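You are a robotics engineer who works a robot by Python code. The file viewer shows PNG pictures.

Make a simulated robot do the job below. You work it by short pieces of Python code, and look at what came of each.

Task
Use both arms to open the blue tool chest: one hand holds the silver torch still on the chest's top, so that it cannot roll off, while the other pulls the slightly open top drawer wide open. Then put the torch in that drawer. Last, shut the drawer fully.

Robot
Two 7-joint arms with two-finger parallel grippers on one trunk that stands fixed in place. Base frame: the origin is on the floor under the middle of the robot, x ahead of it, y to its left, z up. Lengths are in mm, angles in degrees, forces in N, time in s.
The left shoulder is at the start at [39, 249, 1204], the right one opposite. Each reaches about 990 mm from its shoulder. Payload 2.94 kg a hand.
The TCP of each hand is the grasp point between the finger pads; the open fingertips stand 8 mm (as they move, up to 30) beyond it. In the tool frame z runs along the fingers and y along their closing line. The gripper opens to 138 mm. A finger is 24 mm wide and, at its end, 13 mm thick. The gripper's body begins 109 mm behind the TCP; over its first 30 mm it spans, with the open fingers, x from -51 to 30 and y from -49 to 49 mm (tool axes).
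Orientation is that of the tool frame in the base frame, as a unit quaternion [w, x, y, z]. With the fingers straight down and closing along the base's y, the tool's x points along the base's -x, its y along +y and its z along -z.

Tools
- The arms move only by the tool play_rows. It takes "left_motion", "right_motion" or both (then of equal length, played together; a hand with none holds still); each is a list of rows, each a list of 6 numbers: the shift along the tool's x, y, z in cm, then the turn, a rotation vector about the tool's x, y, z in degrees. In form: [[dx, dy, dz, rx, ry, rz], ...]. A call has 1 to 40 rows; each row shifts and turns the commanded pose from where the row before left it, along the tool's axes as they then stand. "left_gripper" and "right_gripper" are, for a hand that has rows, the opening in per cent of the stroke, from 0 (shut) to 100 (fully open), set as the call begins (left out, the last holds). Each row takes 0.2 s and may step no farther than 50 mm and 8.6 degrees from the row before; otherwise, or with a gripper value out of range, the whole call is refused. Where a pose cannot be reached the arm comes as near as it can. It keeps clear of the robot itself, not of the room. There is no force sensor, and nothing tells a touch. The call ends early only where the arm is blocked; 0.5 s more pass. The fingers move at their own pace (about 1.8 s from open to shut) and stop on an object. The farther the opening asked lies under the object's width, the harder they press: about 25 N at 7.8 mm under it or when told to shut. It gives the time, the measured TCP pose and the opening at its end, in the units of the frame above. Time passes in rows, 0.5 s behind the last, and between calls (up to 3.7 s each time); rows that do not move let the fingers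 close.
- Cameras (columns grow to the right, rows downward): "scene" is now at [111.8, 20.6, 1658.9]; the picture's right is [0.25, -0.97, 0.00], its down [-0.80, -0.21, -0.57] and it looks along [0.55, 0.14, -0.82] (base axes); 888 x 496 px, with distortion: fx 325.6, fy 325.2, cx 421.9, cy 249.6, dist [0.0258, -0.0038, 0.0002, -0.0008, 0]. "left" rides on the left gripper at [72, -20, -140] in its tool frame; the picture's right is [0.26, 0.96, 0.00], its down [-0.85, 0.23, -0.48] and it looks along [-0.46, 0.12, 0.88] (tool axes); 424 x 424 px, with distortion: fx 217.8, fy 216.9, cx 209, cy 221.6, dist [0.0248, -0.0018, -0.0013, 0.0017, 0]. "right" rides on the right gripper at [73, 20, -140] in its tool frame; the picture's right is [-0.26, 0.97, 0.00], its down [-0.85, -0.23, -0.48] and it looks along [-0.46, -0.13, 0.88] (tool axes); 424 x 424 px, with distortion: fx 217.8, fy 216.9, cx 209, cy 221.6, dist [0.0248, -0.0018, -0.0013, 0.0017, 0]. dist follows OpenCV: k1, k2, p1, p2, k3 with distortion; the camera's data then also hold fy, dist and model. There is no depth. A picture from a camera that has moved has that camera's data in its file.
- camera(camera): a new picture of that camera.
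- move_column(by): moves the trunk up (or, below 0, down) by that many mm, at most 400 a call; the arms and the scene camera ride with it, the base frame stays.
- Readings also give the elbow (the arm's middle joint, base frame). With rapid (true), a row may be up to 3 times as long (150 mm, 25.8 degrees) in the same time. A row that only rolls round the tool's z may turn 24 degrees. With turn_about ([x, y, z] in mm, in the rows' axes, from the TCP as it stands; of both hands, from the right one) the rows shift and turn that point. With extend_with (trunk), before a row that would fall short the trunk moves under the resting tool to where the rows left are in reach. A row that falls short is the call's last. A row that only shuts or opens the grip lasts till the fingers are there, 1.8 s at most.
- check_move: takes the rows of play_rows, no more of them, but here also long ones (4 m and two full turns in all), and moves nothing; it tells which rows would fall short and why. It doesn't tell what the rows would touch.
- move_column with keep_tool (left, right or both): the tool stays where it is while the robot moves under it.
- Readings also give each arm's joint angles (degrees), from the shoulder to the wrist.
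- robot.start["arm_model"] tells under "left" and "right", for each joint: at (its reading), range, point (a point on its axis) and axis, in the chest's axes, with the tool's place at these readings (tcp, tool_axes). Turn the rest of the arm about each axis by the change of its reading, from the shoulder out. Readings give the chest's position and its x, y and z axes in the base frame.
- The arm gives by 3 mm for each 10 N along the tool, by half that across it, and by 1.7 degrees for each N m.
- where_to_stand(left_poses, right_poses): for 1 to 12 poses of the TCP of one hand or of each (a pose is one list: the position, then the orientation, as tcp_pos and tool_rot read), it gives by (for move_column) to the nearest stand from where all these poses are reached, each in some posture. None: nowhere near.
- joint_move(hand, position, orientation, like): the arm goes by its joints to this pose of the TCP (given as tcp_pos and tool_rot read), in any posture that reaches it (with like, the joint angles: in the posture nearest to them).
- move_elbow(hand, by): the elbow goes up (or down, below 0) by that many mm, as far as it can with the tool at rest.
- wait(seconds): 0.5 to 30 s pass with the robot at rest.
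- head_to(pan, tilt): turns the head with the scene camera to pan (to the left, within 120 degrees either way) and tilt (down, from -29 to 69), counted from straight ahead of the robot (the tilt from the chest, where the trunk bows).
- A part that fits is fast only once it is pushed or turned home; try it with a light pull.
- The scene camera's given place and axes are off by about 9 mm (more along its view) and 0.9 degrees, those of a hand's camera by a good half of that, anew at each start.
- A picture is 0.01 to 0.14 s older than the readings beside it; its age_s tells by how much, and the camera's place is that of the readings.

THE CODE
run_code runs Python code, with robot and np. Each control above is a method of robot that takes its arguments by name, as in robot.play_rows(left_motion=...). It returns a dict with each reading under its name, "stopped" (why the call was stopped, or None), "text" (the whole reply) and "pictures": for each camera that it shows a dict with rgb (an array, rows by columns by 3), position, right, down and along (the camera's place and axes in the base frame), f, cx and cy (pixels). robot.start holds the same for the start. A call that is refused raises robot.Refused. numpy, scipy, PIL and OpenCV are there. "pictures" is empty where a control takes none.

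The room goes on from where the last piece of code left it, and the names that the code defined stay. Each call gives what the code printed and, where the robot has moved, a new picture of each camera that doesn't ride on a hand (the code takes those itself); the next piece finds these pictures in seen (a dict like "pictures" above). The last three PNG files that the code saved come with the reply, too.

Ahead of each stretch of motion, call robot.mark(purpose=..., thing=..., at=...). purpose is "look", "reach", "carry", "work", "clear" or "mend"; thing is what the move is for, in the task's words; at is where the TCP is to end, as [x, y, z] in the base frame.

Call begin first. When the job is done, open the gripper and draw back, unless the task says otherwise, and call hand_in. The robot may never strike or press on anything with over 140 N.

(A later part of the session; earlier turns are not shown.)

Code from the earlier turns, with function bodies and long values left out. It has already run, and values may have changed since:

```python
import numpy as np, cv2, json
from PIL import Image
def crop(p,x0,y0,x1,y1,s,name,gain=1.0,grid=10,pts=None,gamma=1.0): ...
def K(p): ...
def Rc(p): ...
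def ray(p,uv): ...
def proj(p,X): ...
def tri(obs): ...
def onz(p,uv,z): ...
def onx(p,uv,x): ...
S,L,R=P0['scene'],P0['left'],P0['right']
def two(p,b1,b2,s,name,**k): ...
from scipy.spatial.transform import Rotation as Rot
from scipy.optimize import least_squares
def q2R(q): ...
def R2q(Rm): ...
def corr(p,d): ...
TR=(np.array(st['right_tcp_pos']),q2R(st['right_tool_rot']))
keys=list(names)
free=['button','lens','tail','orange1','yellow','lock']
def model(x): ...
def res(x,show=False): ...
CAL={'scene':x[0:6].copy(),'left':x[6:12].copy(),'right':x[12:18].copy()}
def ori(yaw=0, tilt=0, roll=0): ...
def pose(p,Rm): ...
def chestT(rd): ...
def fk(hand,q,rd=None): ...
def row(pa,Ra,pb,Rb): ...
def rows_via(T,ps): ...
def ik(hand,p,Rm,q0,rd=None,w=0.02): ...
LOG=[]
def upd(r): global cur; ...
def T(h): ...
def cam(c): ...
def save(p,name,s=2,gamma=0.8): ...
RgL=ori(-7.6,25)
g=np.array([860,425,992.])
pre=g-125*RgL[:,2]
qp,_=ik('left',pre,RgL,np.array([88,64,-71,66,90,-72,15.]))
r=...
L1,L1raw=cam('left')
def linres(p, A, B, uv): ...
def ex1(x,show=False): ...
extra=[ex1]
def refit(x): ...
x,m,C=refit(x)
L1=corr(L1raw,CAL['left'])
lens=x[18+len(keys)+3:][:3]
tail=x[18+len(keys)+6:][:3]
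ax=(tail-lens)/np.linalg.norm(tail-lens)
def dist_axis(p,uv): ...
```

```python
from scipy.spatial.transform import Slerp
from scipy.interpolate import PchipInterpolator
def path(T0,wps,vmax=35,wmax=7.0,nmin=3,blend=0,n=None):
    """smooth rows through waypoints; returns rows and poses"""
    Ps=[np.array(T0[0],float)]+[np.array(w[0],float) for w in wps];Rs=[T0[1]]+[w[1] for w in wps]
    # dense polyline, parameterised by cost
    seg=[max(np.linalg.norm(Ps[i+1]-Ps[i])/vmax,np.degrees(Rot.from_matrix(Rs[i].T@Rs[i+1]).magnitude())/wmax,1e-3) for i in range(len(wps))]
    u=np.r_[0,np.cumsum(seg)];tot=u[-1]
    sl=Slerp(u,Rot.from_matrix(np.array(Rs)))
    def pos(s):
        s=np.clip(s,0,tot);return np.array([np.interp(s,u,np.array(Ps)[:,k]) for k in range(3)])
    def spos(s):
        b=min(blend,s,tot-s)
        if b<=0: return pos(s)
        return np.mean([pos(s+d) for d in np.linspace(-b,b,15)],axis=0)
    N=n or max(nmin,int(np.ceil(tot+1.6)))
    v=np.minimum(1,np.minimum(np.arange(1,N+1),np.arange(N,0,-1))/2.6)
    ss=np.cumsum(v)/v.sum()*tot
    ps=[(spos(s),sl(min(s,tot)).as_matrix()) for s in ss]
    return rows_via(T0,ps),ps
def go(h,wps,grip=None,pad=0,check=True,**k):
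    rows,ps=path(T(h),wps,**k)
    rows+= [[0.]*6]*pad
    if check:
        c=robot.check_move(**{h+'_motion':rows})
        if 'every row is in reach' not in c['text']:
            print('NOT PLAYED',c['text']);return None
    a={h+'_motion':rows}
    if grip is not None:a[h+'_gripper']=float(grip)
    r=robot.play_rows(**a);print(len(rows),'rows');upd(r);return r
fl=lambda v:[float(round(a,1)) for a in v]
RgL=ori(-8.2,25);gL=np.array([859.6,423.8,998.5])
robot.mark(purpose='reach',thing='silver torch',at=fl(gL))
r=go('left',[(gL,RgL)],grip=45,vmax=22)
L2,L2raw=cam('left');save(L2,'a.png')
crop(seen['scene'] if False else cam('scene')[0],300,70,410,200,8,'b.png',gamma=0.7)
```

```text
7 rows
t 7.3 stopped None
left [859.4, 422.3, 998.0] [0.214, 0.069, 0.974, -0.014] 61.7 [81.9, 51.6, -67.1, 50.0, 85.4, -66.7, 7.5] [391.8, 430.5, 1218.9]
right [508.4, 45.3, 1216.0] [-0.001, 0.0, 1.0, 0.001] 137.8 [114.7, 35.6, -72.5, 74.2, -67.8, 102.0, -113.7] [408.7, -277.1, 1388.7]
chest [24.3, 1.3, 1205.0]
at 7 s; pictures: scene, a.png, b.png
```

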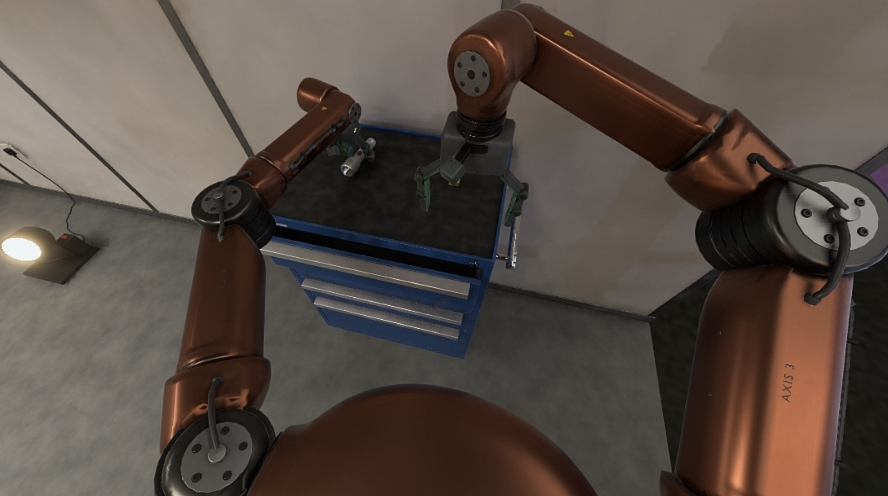

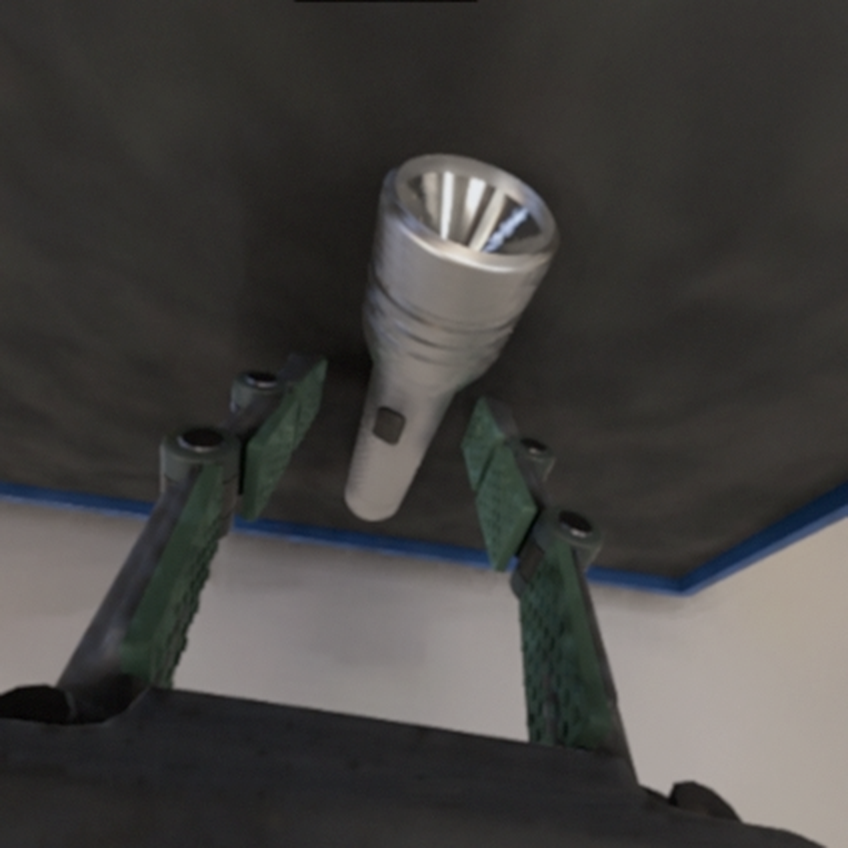

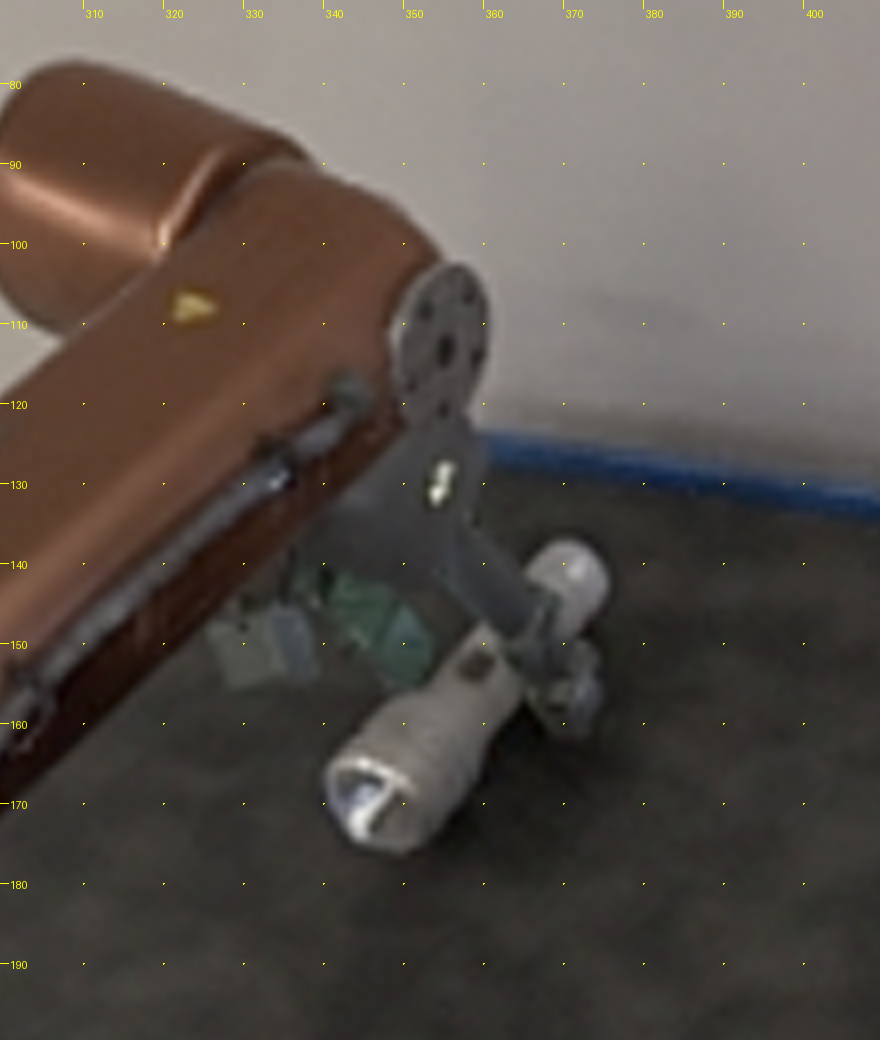

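```python
crop(L2,110,70,300,300,6,'a.png',gamma=0.75)
def ex2(x,show=False):
    c=corr(L2raw,x[6:12]);m,C=model(x);r=[]
    pts={k:x[18+len(keys)+3*i:][:3] for i,k in enumerate(free)}
    for k,uv,s in(('button',(194.3,212.7),.8),('lens',(237,106),2.5),('tail',(186.5,248.5),2)):
        r.extend((proj(c,pts[k])[0]-uv)/s)
    W,D,zt=m['W']/2,m['D'],m['zt']
    r.extend((proj(c,C(D,W,zt))[0]-(343.5,298))/.8)
    if show: print(np.round(r,1))
    return np.array(r)
extra=[ex1,ex2];x,m,C=refit(x)
L2=corr(L2raw,CAL['left']);p,Rm=T('left')
lens=x[18+len(keys)+3:][:3];tail=x[18+len(keys)+6:][:3];button=x[18+len(keys):][:3]
for k,v in(('lens',lens),('tail',tail),('button',button)): print(k,(Rm.T@(v-p)).round(1))
def ontool(c,Tt,uv,axis,val):
    o,d=ray(c,uv);o=Tt[1].T@(o-Tt[0]);d=Tt[1].T@d
    return (o+d*(val-o[axis])/d[axis]).round(1)
print(ontool(L2,T('left'),(163,179),1,-30.85),ontool(L2,T('left'),(240,198.5),1,30.85))
```

```text
[[-5.200e-01 -1.900e+00  6.800e-01 -1.200e-01 -2.900e-01  6.700e-01]
 [ 6.390e+00  2.050e+00  6.180e+00 -3.400e-01  2.200e-01  9.000e-02]
 [-2.850e+00 -3.280e+00 -1.076e+01  5.000e-02  3.200e-01 -1.000e-02]]
{'cx': (579.0, 1.5), 'cy': (299.6, 0.8), 'yaw': (-0.0, 0.1), 'zt': (971.2, 2.4), 'W': (676.6, 2.1), 'D': (453.2, 2.1), 'hx': (-86.0, 1.5), 'hb': (-52.2, 1.5), 'hz': (928.1, 3.2), 'hW': (582.3, 1.8), 'dz': (933.4, 3.3), 'dxb': (-39.7, 1.6), 'dW': (629.6, 2.1), 'hl': (23.1, 3.4), 'pw': (11.3, 0.2), 'pz1': (5.7, 2.1), 'pz2': (-27.8, 2.2), 'pw2': (11.4, 0.2), 'pz3': (-34.5, 2.2), 'pz4': (-67.6, 2.2), 'zb': (128.3, 11.3), 'hz2': (624.9, 5.1), 'hz3': (476.3, 5.9), 'shut': (52.1, 2.0)}
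button [857.7 419.3 997.3] [2.6 0.5 3. ]
lens [787.4 434.4 984. ] [2.  0.7 3.6]
tail [939.7 412.4 980.6] [6.  1.3 4.7]
orange1 [586.  279.7 815. ] [2.8 2.1 5.7]
yellow [584.2 502.5 808.9] [2.8 3.  6.1]
lock [572.6  10.6 950.6] [ 5.7  2.1 12. ]
[ 0.2  0.3  0.3  0.1  0.1  0.5 -0.3 -0.5 -0.2  0.2  0.2 -0.6]
[-0.1 -0.3 -0.1 -0.9 -0.1 -0.2  0.3 -0.6]
lens [ 72.1   1.8 -17.8]
tail [-66.2   1.4  49.7]
button [ 1.5 -3.2  0.1]
[ 12.  -30.8  21.1] [10.6 30.8 25.4]
at 7 s; pictures: a.png
```

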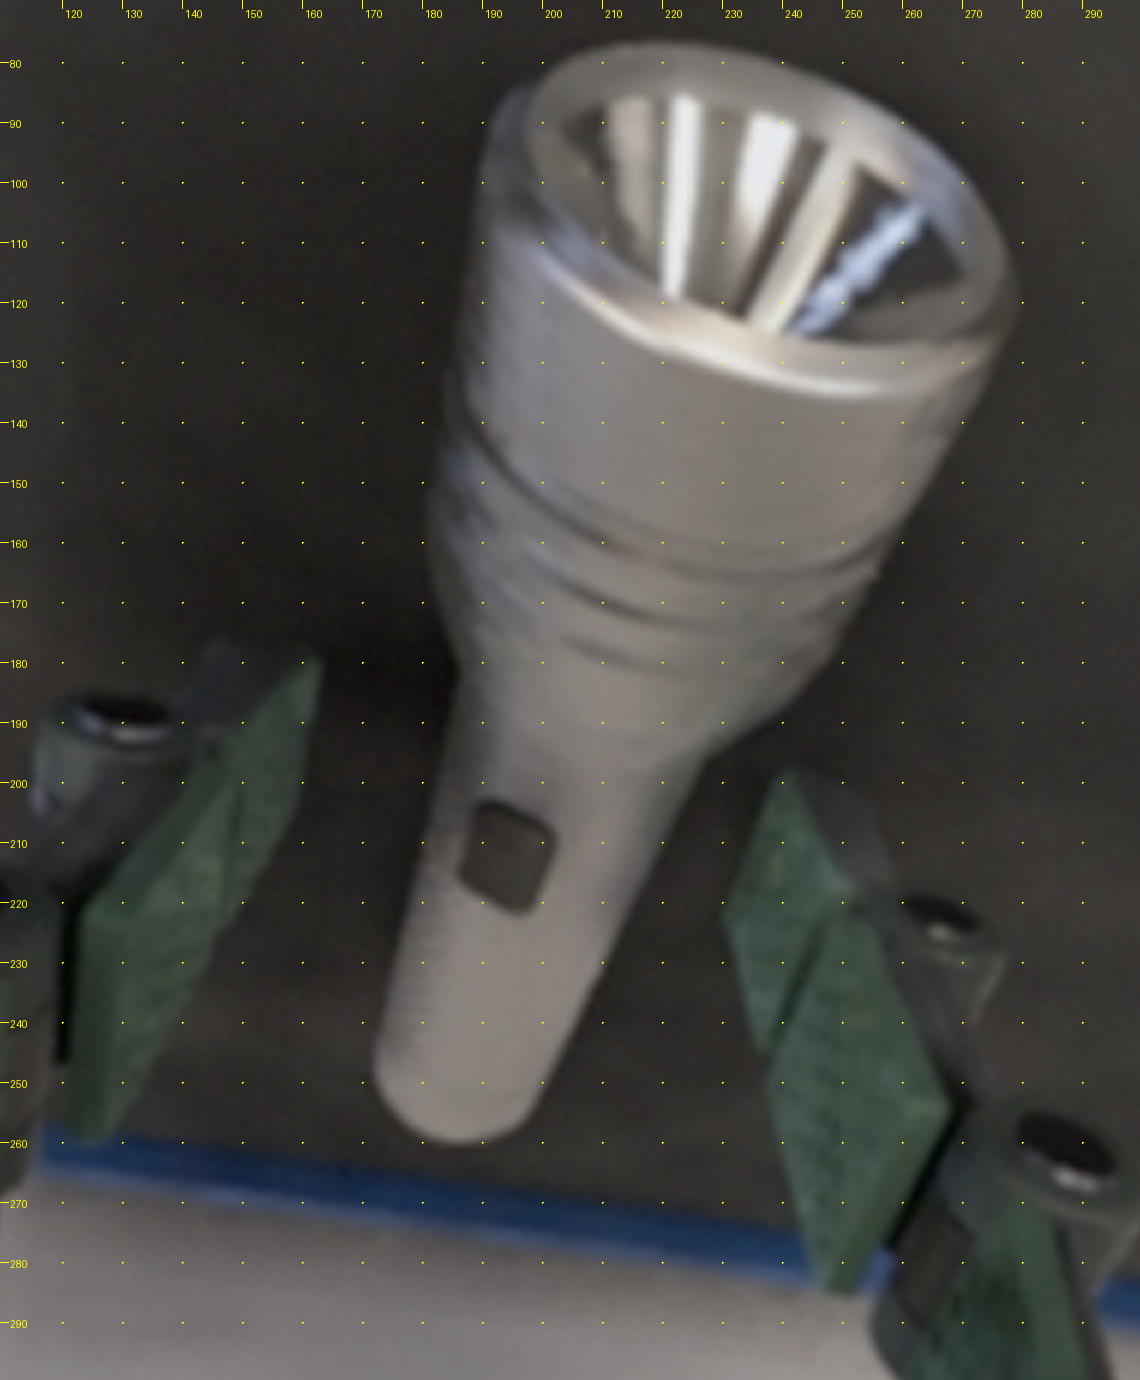

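```python
robot.mark(purpose='work',thing='silver torch (hold it still on the chest top)',at=fl(gL))
r=robot.play_rows(left_motion=[[0,0.1,0,0,0,0],[0]*6,[0]*6,[0]*6],left_gripper=0);upd(r)
L3,L3raw=cam('left');save(L3,'a.png')
# finger geometry from the right camera (open hand)
Rcm=corr(R,CAL['right'])
for nm,uv in(('knuckle1 centre',(344.5,202.5)),('k1 outer',(361.5,203)),('tip outer',(317,185)),('k2 centre',(405,240)),('k2 inner',(378,238))): print(nm,ontool(Rcm,TR,uv,0,12.5))
L2=corr(L2raw,CAL['left'])
for nm,uv in(('k1 c',(130,189)),('k1 out',(115.5,192)),('k2 c',(100,220)),('k2 out',(80,222)),('k1 c',(266.5,222)),('k1 out',(277,229)),('k2 c',(287,261.5)),('k2 out',(300.5,270))): print(nm,ontool(L2,(np.array(LOG[1]['left_tcp_pos']),q2R(LOG[1]['left_tool_rot'])),uv,0,12.5))
```

```text
t 8.2 stopped None
left [858.3, 423.8, 997.9] [0.214, 0.069, 0.974, -0.015] 30.2 [81.9, 51.4, -67.0, 49.5, 85.5, -66.8, 7.1] [392.1, 430.4, 1220.9]
right [508.6, 45.3, 1215.8] [-0.001, 0.0, 1.0, 0.001] 137.8 [114.6, 35.6, -72.5, 74.2, -67.8, 102.0, -113.7] [408.7, -277.1, 1388.7]
chest [24.5, 1.4, 1205.0]
knuckle1 centre [ 12.5  80.5 -32.1]
k1 outer [ 12.5  86.8 -36.7]
tip outer [12.5 79.  -0.5]
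k2 centre [ 12.5  82.7 -71.7]
k2 inner [ 12.5  75.5 -67.3]
k1 c [ 12.5 -45.  -11.5]
k1 out [ 12.5 -50.4 -20.2]
k2 c [ 12.5 -45.8 -51.3]
k2 out [ 12.5 -51.9 -56.1]
k1 c [ 12.5  43.7 -10.9]
k1 out [ 12.5  49.2 -17.6]
k2 c [ 12.5  44.4 -51.3]
k2 out [ 12.5  49.8 -55.9]
at 8 s; pictures: scene, a.png
```

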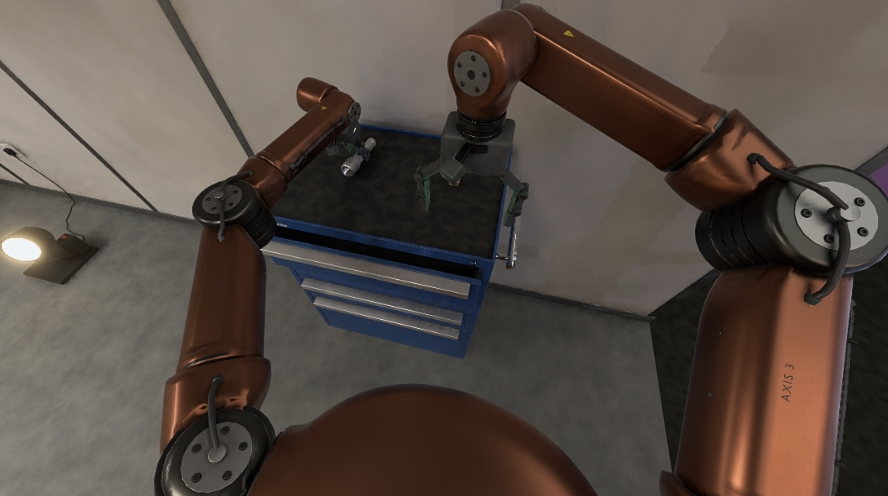

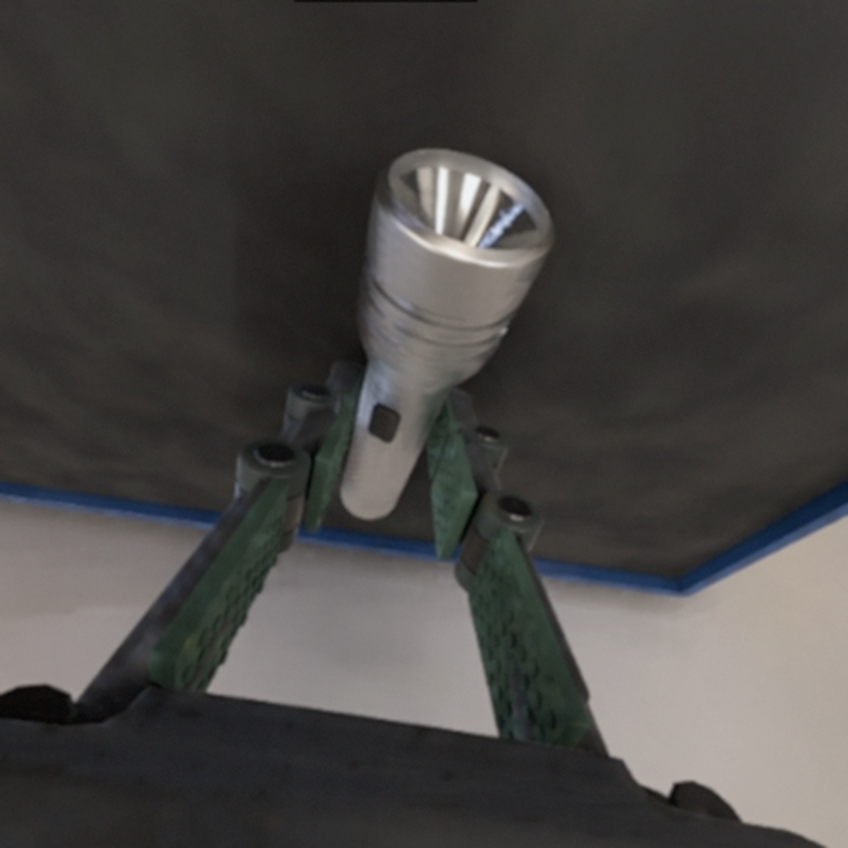

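```python
RgR=ori(-90,0)
for y in (130,160,180,200,230):
    xs=(515,400,320,280,250,230,210,190,170)
    r=robot.check_move(right_motion=rows_via(T('right'),[([515,y,1005],RgR)]+[([xx,y,925],RgR) for xx in xs]))
    print(y,r['text'])
```

```text
130 right hand would fall short: row 9, 10 (row 9: the arm would meet the robot's body; short by 21.0 mm and 0.0 degrees; the last pose is in reach with the trunk moved by 150.0 mm; with extend_with the robot looks for a place from which the rows are in reach)
160 right hand would fall short: row 10 (row 10: the arm would meet the robot's body; short by 18.0 mm and 0.0 degrees; the last pose is in reach with the trunk moved by 100.0 mm; with extend_with the robot looks for a place from which the rows are in reach)
180 every row is in reach
200 every row is in reach
230 right hand would fall short: row 8, 9, 10 (row 8: the arm would meet the other arm; short by 10.0 mm and 0.0 degrees; the last pose is in reach with the trunk moved by 50.0 mm; with extend_with the robot looks for a place from which the rows are in reach)
at 8 s; pictures: scene
```

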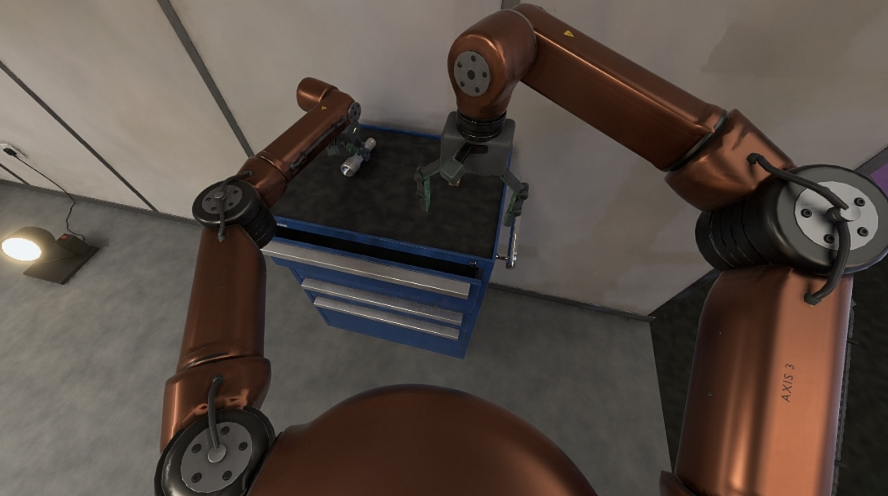

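```python
pR=np.array([514,185,1010.])
robot.mark(purpose='reach',thing='top drawer',at=fl(pR))
r=go('right',[(pR,RgR)],grip=47,vmax=30,wmax=7)
R1,R1raw=cam('right');save(R1,'a.png',s=2.5,gamma=0.7)
```

```text
15 rows
t 12.6 stopped None
left [858.3, 424.3, 997.9] [0.214, 0.069, 0.974, -0.015] 30.2 [82.9, 51.9, -69.0, 49.7, 87.1, -66.2, 7.2] [391.7, 434.6, 1223.9]
right [513.4, 186.1, 1007.8] [0.002, 0.707, 0.707, 0.0] 64.3 [110.6, 13.1, -89.8, 62.8, -68.6, 80.7, -21.0] [421.1, -146.0, 1313.0]
chest [27.2, 0.7, 1202.5]
at 13 s; pictures: scene, a.png
```

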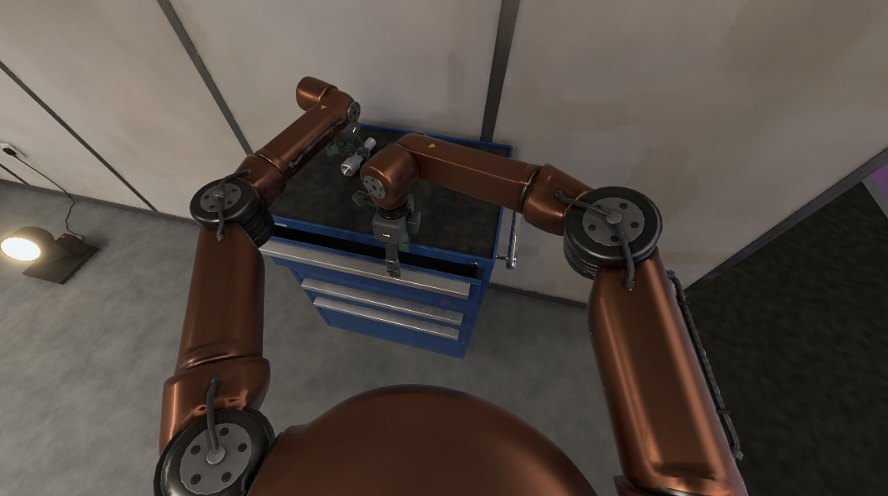

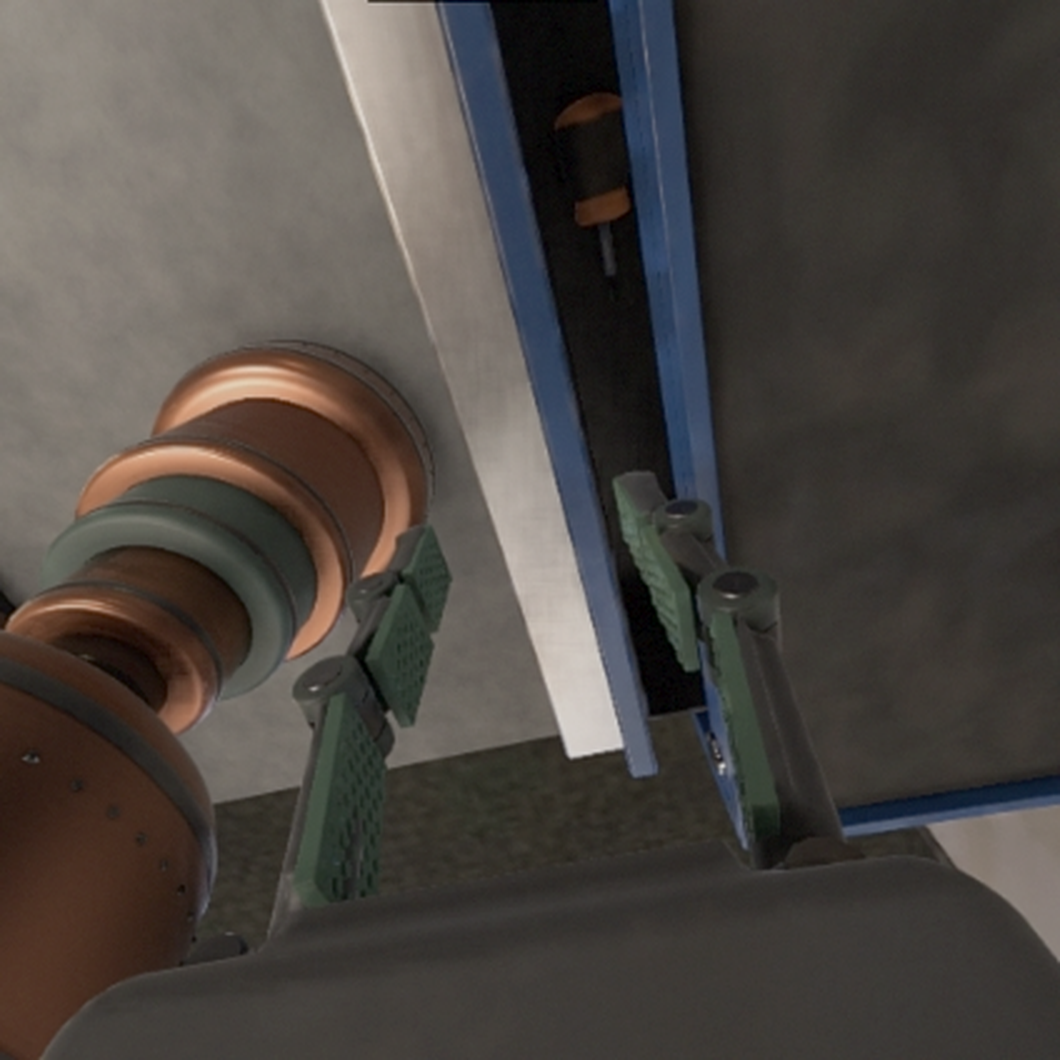

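```python
crop(R1,110,0,310,130,6,'a.png',gamma=0.7)
crop(R1,170,180,330,350,7,'b.png',gamma=0.7)
crop(R1,0,180,150,424,5,'c.png',gamma=0.7)
```

```text
at 13 s; pictures: a.png, b.png, c.png
```

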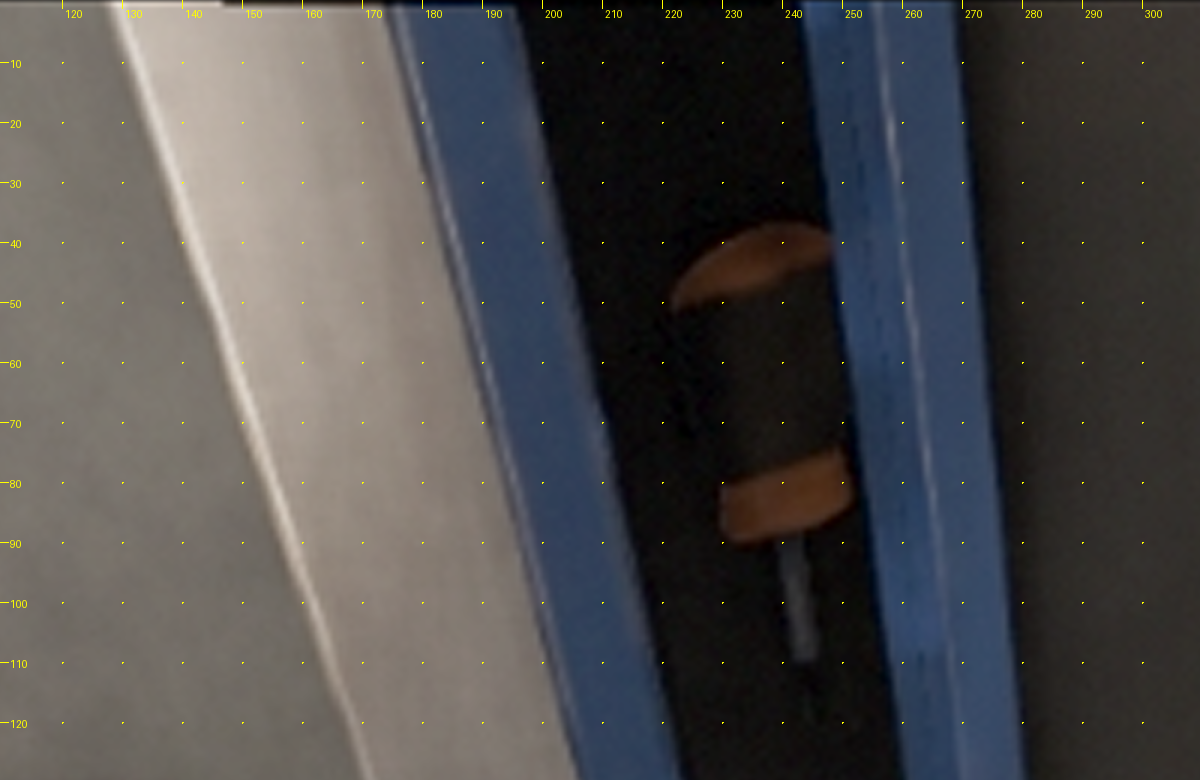

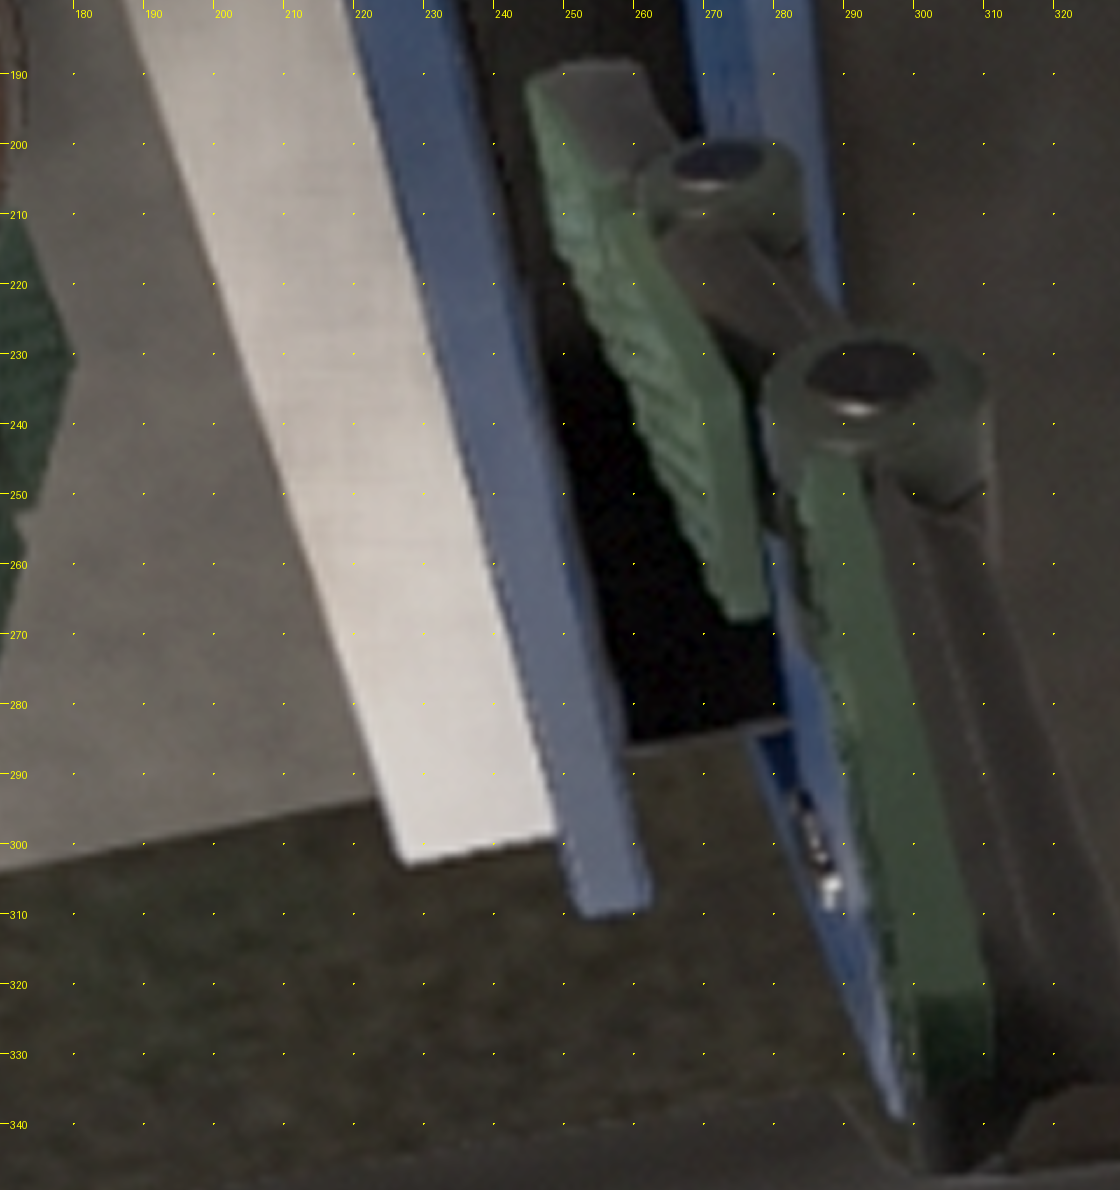

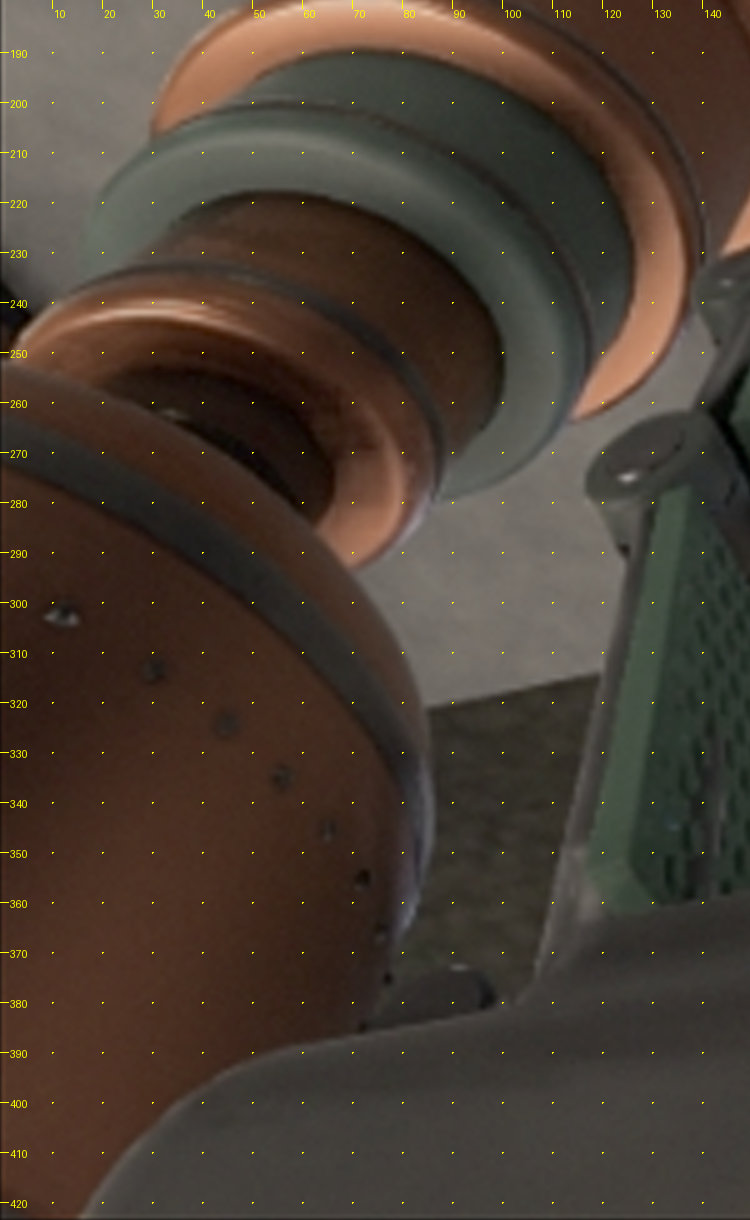

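```python
def ex3(x,show=False):
    c=corr(R1raw,x[12:18]);m,C=model(x);r=[]
    for X,uv in((C(m['hx'],-m['hW']/2,m['hz']),(226.7,303.3)),(C(m['hb'],-m['hW']/2,m['hz']),(249.3,298.7)),(C(m['hb'],-m['dW']/2,m['dz']),(252.3,310.8)),(C(m['dxb'],-m['dW']/2,m['dz']),(263.3,309))):
        r.extend((proj(c,X)[0]-uv)/.6)
    for a,z,uvs in((m['hx'],m['hz'],[(130.5,10),(170,129)]),(m['hb'],m['dz'],[(178.3,10),(206.5,129)]),(m['dxb'],m['dz'],[(196,10),(222.5,129)]),(0,m['zt'],[(256.5,10),(269.3,129)])):
        for uv in uvs: r.append(linres(c,C(a,300,z),C(a,-300,z),uv)/.8)
    r.extend((proj(c,x[18+len(keys)+9:][:3])[0]-(240.5,82))/3)
    if show: print(np.round(r,1))
    return np.array(r)
extra=[ex1,ex2,ex3];x,m,C=refit(x)
R1=corr(R1raw,CAL['right'])
for nm,uv,z in(('hdl front',(187.3,182),m['hz']),('panel back',(234.5,182),m['dz']),('chest front',(274.5,182),m['zt'])): print(nm,onz(R1,uv,z))
# torso silhouette: closest approach of rays to the vertical axis
for uv in [(0,252),(20,256),(40,267),(60,283),(75,299),(84,318),(86.5,340),(84,358),(77,372),(73,385),(88,272),(70,242),(118,250),(100,250)]:
    o,d=ray(R1,uv);s=-(o[:2]@d[:2])/(d[:2]@d[:2]);X=o+s*d;print(uv,X.round(0),round(np.hypot(*X[:2])))
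```

```text
[[ -0.32  -2.07  -0.17  -0.16  -0.32   0.72]
 [  6.37   2.53   5.44  -0.3    0.23   0.11]
 [ -2.68  -2.51 -11.6    0.22   0.27   0.  ]]
{'cx': (575.7, 0.7), 'cy': (299.5, 0.6), 'yaw': (-0.1, 0.1), 'zt': (973.3, 2.3), 'W': (674.9, 2.0), 'D': (453.6, 2.1), 'hx': (-83.6, 0.8), 'hb': (-49.3, 0.9), 'hz': (929.1, 2.3), 'hW': (582.2, 1.5), 'dz': (931.1, 2.4), 'dxb': (-35.1, 0.9), 'dW': (630.4, 1.9), 'hl': (23.5, 3.3), 'pw': (11.3, 0.2), 'pz1': (5.1, 2.2), 'pz2': (-28.6, 2.2), 'pw2': (11.4, 0.2), 'pz3': (-35.3, 2.2), 'pz4': (-68.4, 2.2), 'zb': (133.6, 11.1), 'hz2': (626.3, 4.6), 'hz3': (477.6, 5.4), 'shut': (51.5, 2.0)}
button [857.4 419.3 997.8] [2.7 0.5 3. ]
lens [787.2 434.4 984.1] [2.  0.7 3.7]
tail [939.5 412.4 981. ] [6.  1.3 4.8]
orange1 [584.1 279.8 815.9] [2.4 1.7 5.5]
yellow [583.3 502.5 809.8] [2.6 3.  5.7]
lock [571.8  10.6 950.6] [ 5.5  2.1 11.8]
[ 0.2  0.4  0.3  0.1  0.1  0.5 -0.3 -0.5 -0.2  0.3  0.2 -0.5]
[-0.1 -0.5 -0.1 -1.  -0.1 -0.3  0.7 -0.2]
[ 0.  -0.5  0.4  0.   0.5 -0.  -2.2  0.2  0.4 -0.4 -1.5 -0.   0.2 -0.8
  0.8  1.5  0.8  0. ]
hdl front [492.3 202.2 929.1]
panel back [541.5 189.5 931.1]
chest front [573.6 194.8 973.3]
(0, 252) [-29.  93. 723.] 97
(20, 256) [-22.  59. 699.] 63
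(40, 267) [ -5.  10. 691.] 11
(60, 283) [ 28. -46. 705.] 54
(75, 299) [ 66. -87. 734.] 109
(84, 318) [ 102. -115.  780.] 154
(86.5, 340) [ 130. -131.  833.] 184
(84, 358) [ 142. -137.  873.] 197
(77, 372) [ 142. -137.  901.] 197
(73, 385) [ 146. -139.  924.] 201
(88, 272) [ 56. -78. 634.] 96
(70, 242) [ -1.   3. 561.] 3
(118, 250) [  88. -105.  494.] 137
(100, 250) [ 49. -70. 526.] 85
at 13 s; pictures: none, as the robot has not moved
```

```python
gR=np.array([514.5,185.5,926.])
robot.mark(purpose='reach',thing='top drawer',at=fl(gR))
r=go('right',[(gR,RgR)],vmax=18)
R2,R2raw=cam('right');save(R2,'a.png',s=2.5,gamma=0.7)
```

```text
7 rows
t 14.4 stopped None
left [858.3, 424.3, 997.9] [0.214, 0.069, 0.974, -0.015] 30.2 [82.9, 51.8, -69.0, 49.7, 87.1, -66.3, 7.2] [391.7, 434.6, 1223.9]
right [514.3, 185.1, 929.0] [-0.002, 0.708, 0.706, 0.001] 64.3 [104.6, 10.8, -93.0, 62.8, -72.5, 74.8, -20.4] [430.3, -144.3, 1263.2]
chest [27.2, 0.7, 1202.5]
at 14 s; pictures: scene, a.png
```

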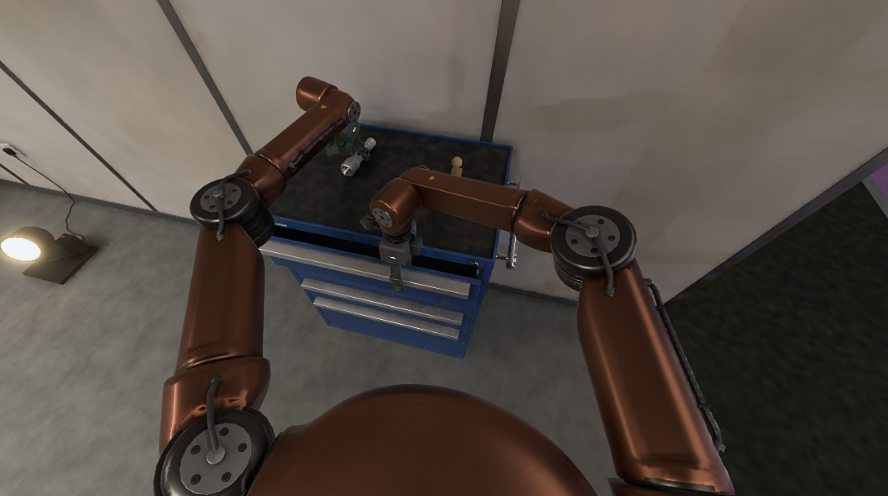

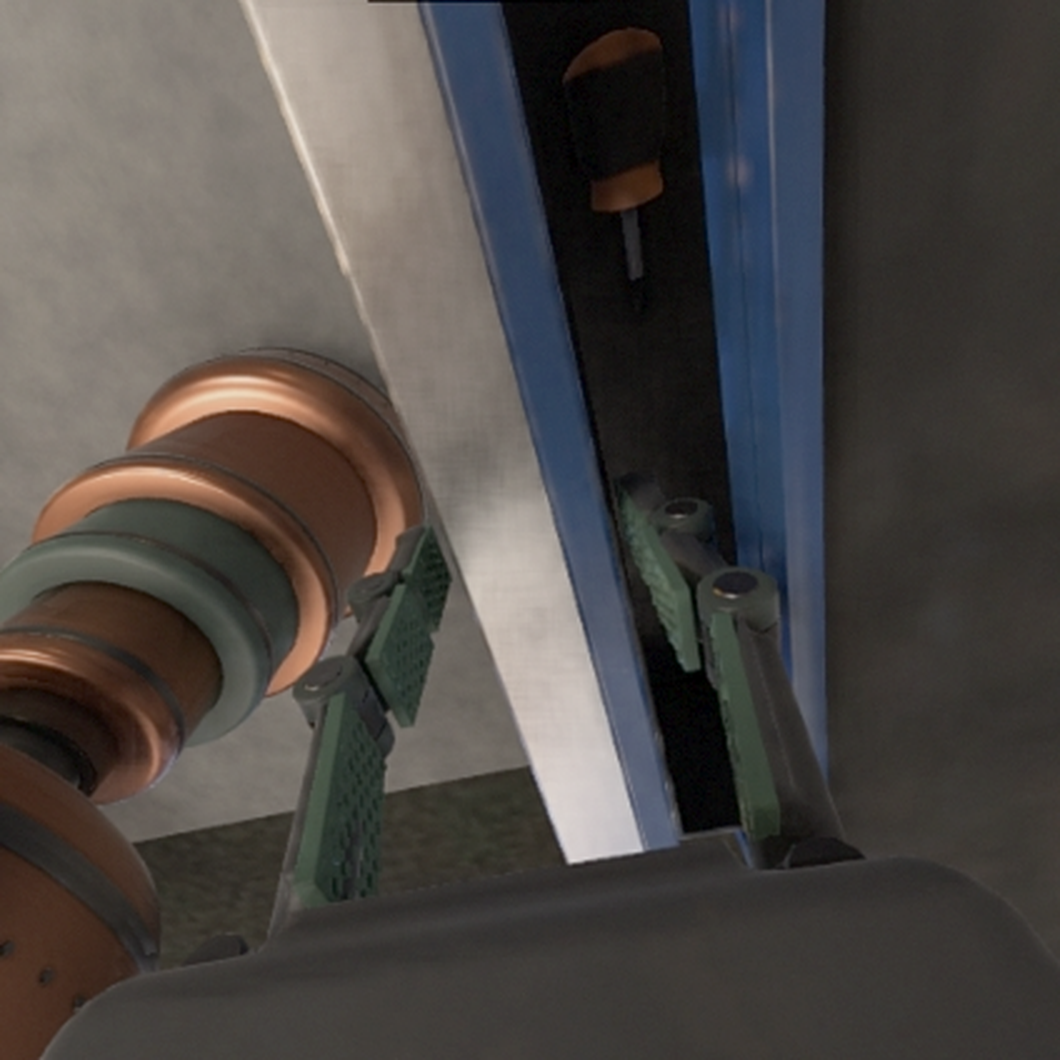

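```python
CMD={'right':(np.array([515.1,184.4,928.2]),RgR),'left':(np.array([859.2,424.6,998.6]),RgL)}
def go(h,wps,grip=None,pad=0,check=True,quiet=False,**k):
    rows,ps=path(CMD[h],wps,**k)
    rows+= [[0.]*6]*pad
    if check:
        c=robot.check_move(**{h+'_motion':rows})
        if 'every row is in reach' not in c['text']:
            print('NOT PLAYED',c['text']);return None
    a={h+'_motion':rows}
    if grip is not None:a[h+'_gripper']=float(grip)
    r=robot.play_rows(**a);CMD[h]=ps[-1]
    global cur
    if quiet: cur=r;LOG.append(r)
    else: print(len(rows),'rows');upd(r)
    print('  cmd',ps[-1][0].round(1),'err',(T(h)[0]-ps[-1][0]).round(1),'rot err',np.degrees(Rot.from_matrix(T(h)[1]@ps[-1][1].T).as_rotvec()).round(1),'grip',r[h+'_grip_width'],r['stopped'])
    return r
robot.mark(purpose='work',thing='top drawer (pull it wide open)',at=[360,184.4,928.2])
r=robot.play_rows(right_motion=[[0]*6],right_gripper=0);upd(r)
if 42<r['right_grip_width']<55:
    r=go('right',[([360,184.4,928.2],RgR)],vmax=16)
R3,R3raw=cam('right');save(R3,'a.png',s=2.5,gamma=0.7)
S3,_=cam('scene');crop(S3,200,120,560,420,4,'b.png',gamma=0.6,grid=20)
```

```text
t 15.5 stopped None
left [859.6, 423.7, 997.6] [0.214, 0.069, 0.974, -0.015] 30.2 [82.9, 51.9, -69.0, 49.7, 87.1, -66.3, 7.2] [391.7, 434.6, 1223.9]
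right [515.7, 185.9, 929.0] [0.0, 0.707, 0.707, 0.002] 53.4 [104.6, 10.8, -93.1, 62.7, -72.7, 74.7, -20.4] [430.3, -144.3, 1263.2]
chest [27.4, 0.6, 1202.5]
12 rows
t 18.4 stopped None
left [859.6, 424.1, 997.6] [0.213, 0.07, 0.974, -0.015] 30.2 [82.9, 51.9, -69.0, 49.7, 87.1, -66.3, 7.2] [391.7, 434.6, 1223.9]
right [358.8, 185.3, 927.5] [0.0, 0.707, 0.707, 0.006] 53.4 [109.3, 11.8, -91.9, 89.3, -76.8, 69.3, 5.7] [423.1, -142.7, 1299.4]
chest [27.5, 1.2, 1202.5]
  cmd [360.  184.4 928.2] err [-1.2  0.9 -0.7] rot err [ 0.5 -0.5 -0. ] grip 53.4 None
at 18 s; pictures: scene, a.png, b.png
```

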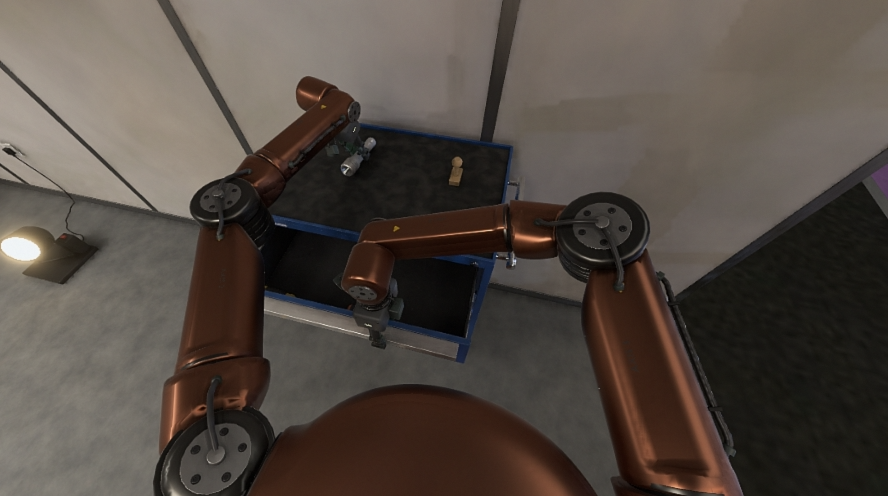

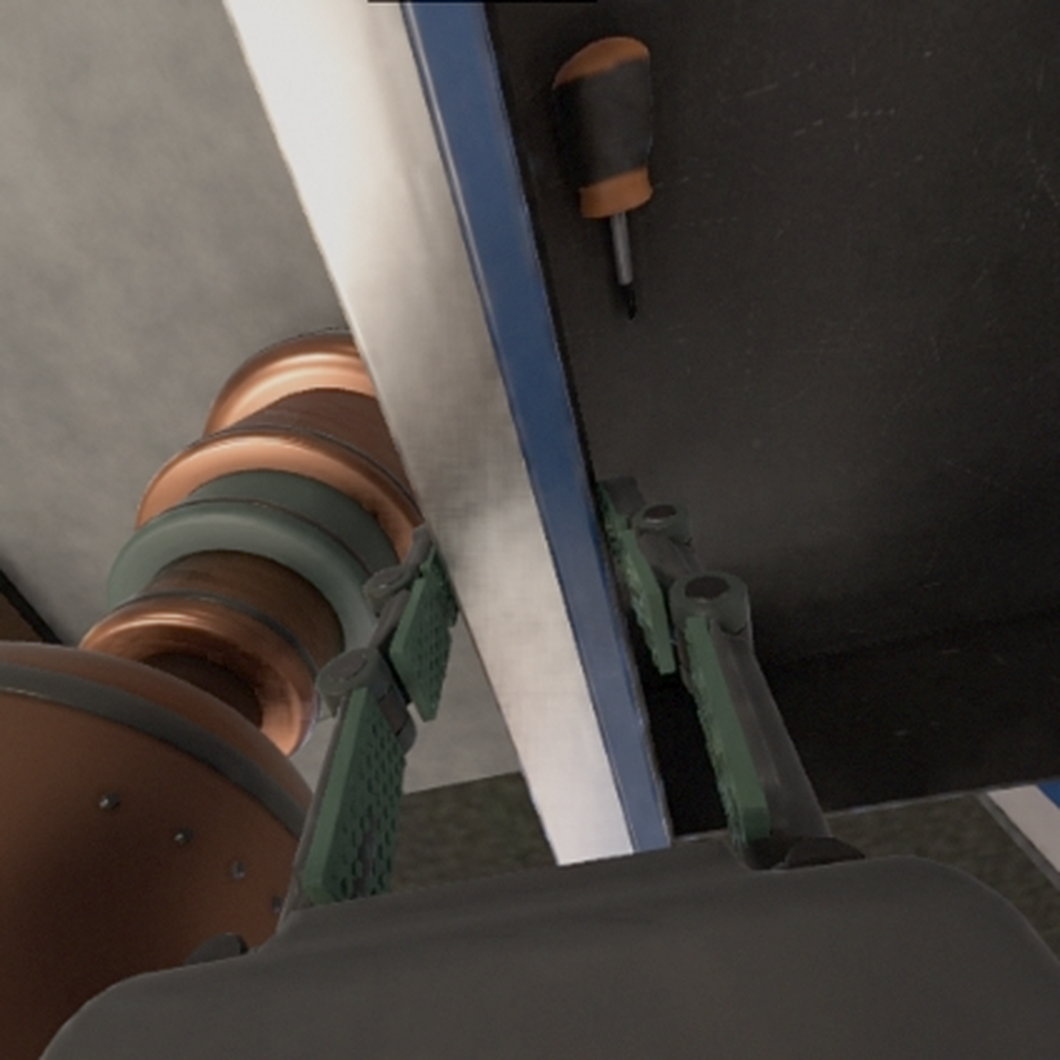

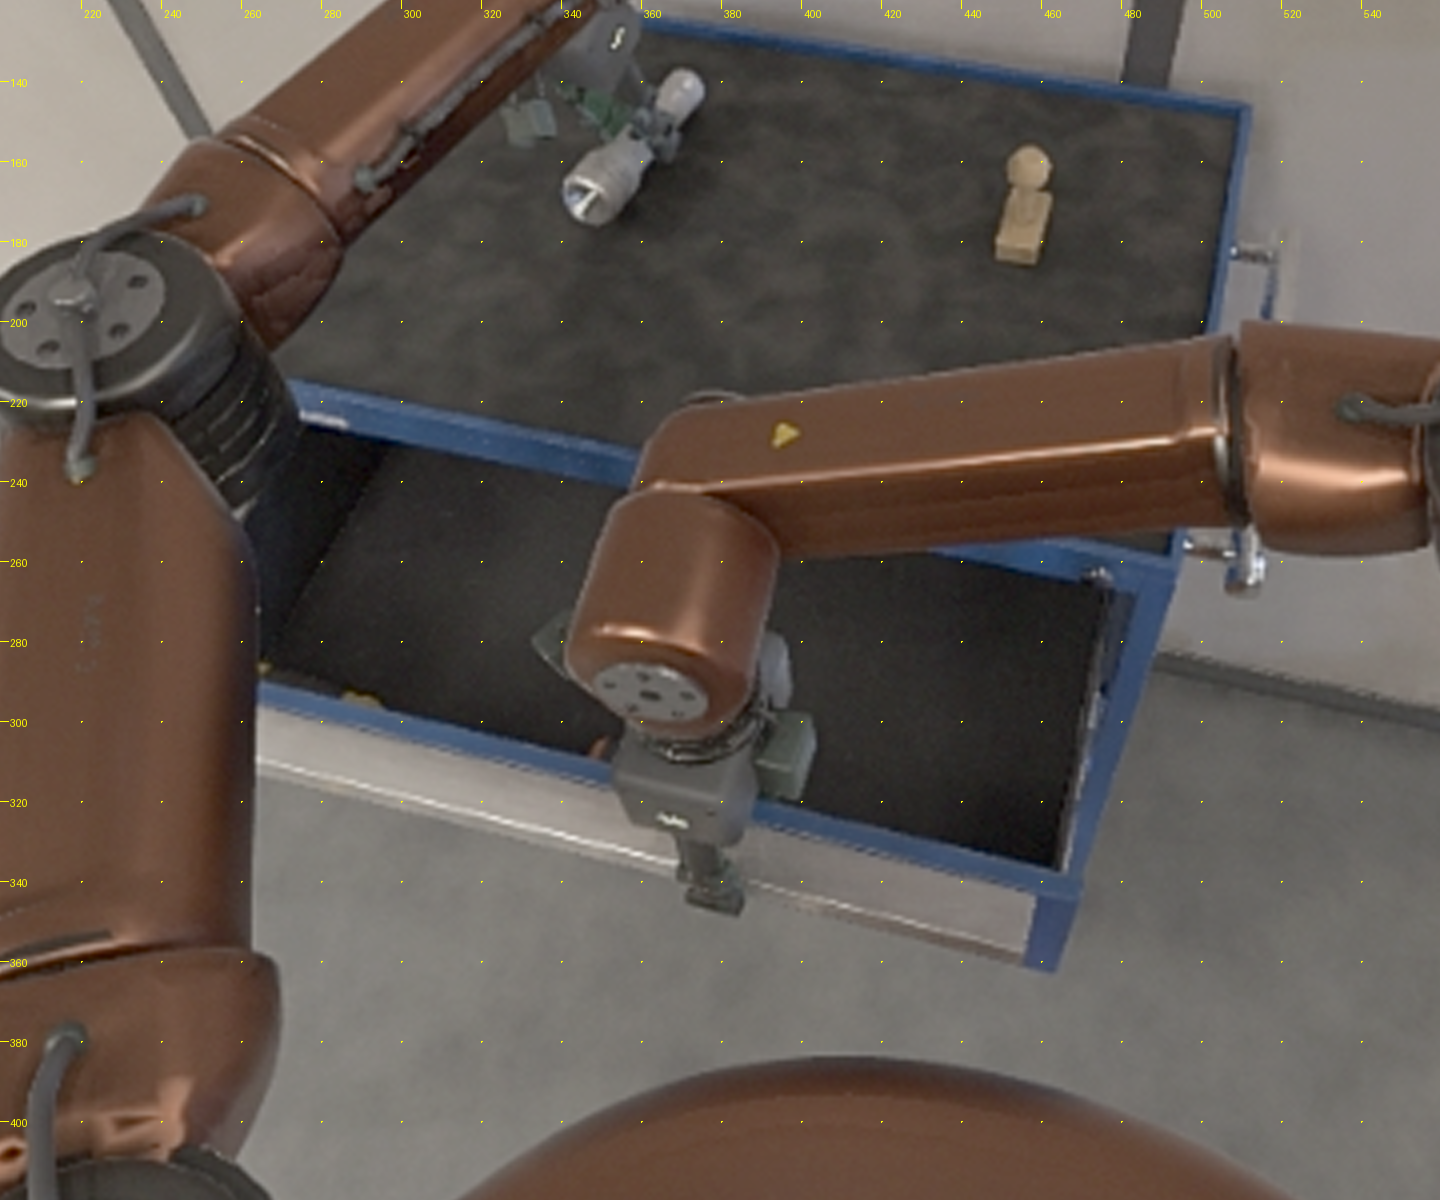

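```python
R2=corr(R2raw,CAL['right']);R3=corr(R3raw,CAL['right'])
rv1=[(12.3,302.3),(30.3,313.5),(44.5,324.3),(56,335),(65,345.5),(72,355),(75.5,366),(77,375),(72,385)]
rv3=[(43.5,320.5),(72.5,334.5),(95,348.5),(111,362)]
rv2=[(2,379),(18,390.5),(32,402)]
for off in range(0,4):
    print('off',off)
    for i,uv in enumerate(rv3):
        X,e=tri([(R3,uv),(R1,rv1[i+off])]);print('  ',X,np.round(np.abs(e).max(),1),round(np.hypot(*X[:2])))
```

```text
off 0
   [-64.7 -35.5 756.2] 0.1 74
   [ 41.7 -29.5 816. ] 1.3 51
   [101.2 -33.9 851.2] 2.1 107
   [128.2 -51.8 867.9] 2.5 138
off 1
   [-835.9 -559.2  204.3] 1.4 1006
   [-204.5 -246.   630.3] 3.3 320
   [ -26.2 -172.3  752.5] 4.6 174
   [  45.4 -157.1  804.3] 5.5 164
off 2
   [1961.  1301.5 2193.3] 6.2 2354
   [-523.3 -544.8  391. ] 6.8 755
   [-172.9 -339.   640.9] 8.1 381
   [ -38.7 -268.2  740.7] 8.7 271
off 3
   [1227.2  828.3 1671. ] 6.1 1481
   [ 604.5  396.3 1230.4] 83.6 723
   [-149.7 -342.2  660.4] 13.7 374
   [ -42.5 -290.1  744.3] 14.9 293
at 18 s; pictures: none, as the robot has not moved
```

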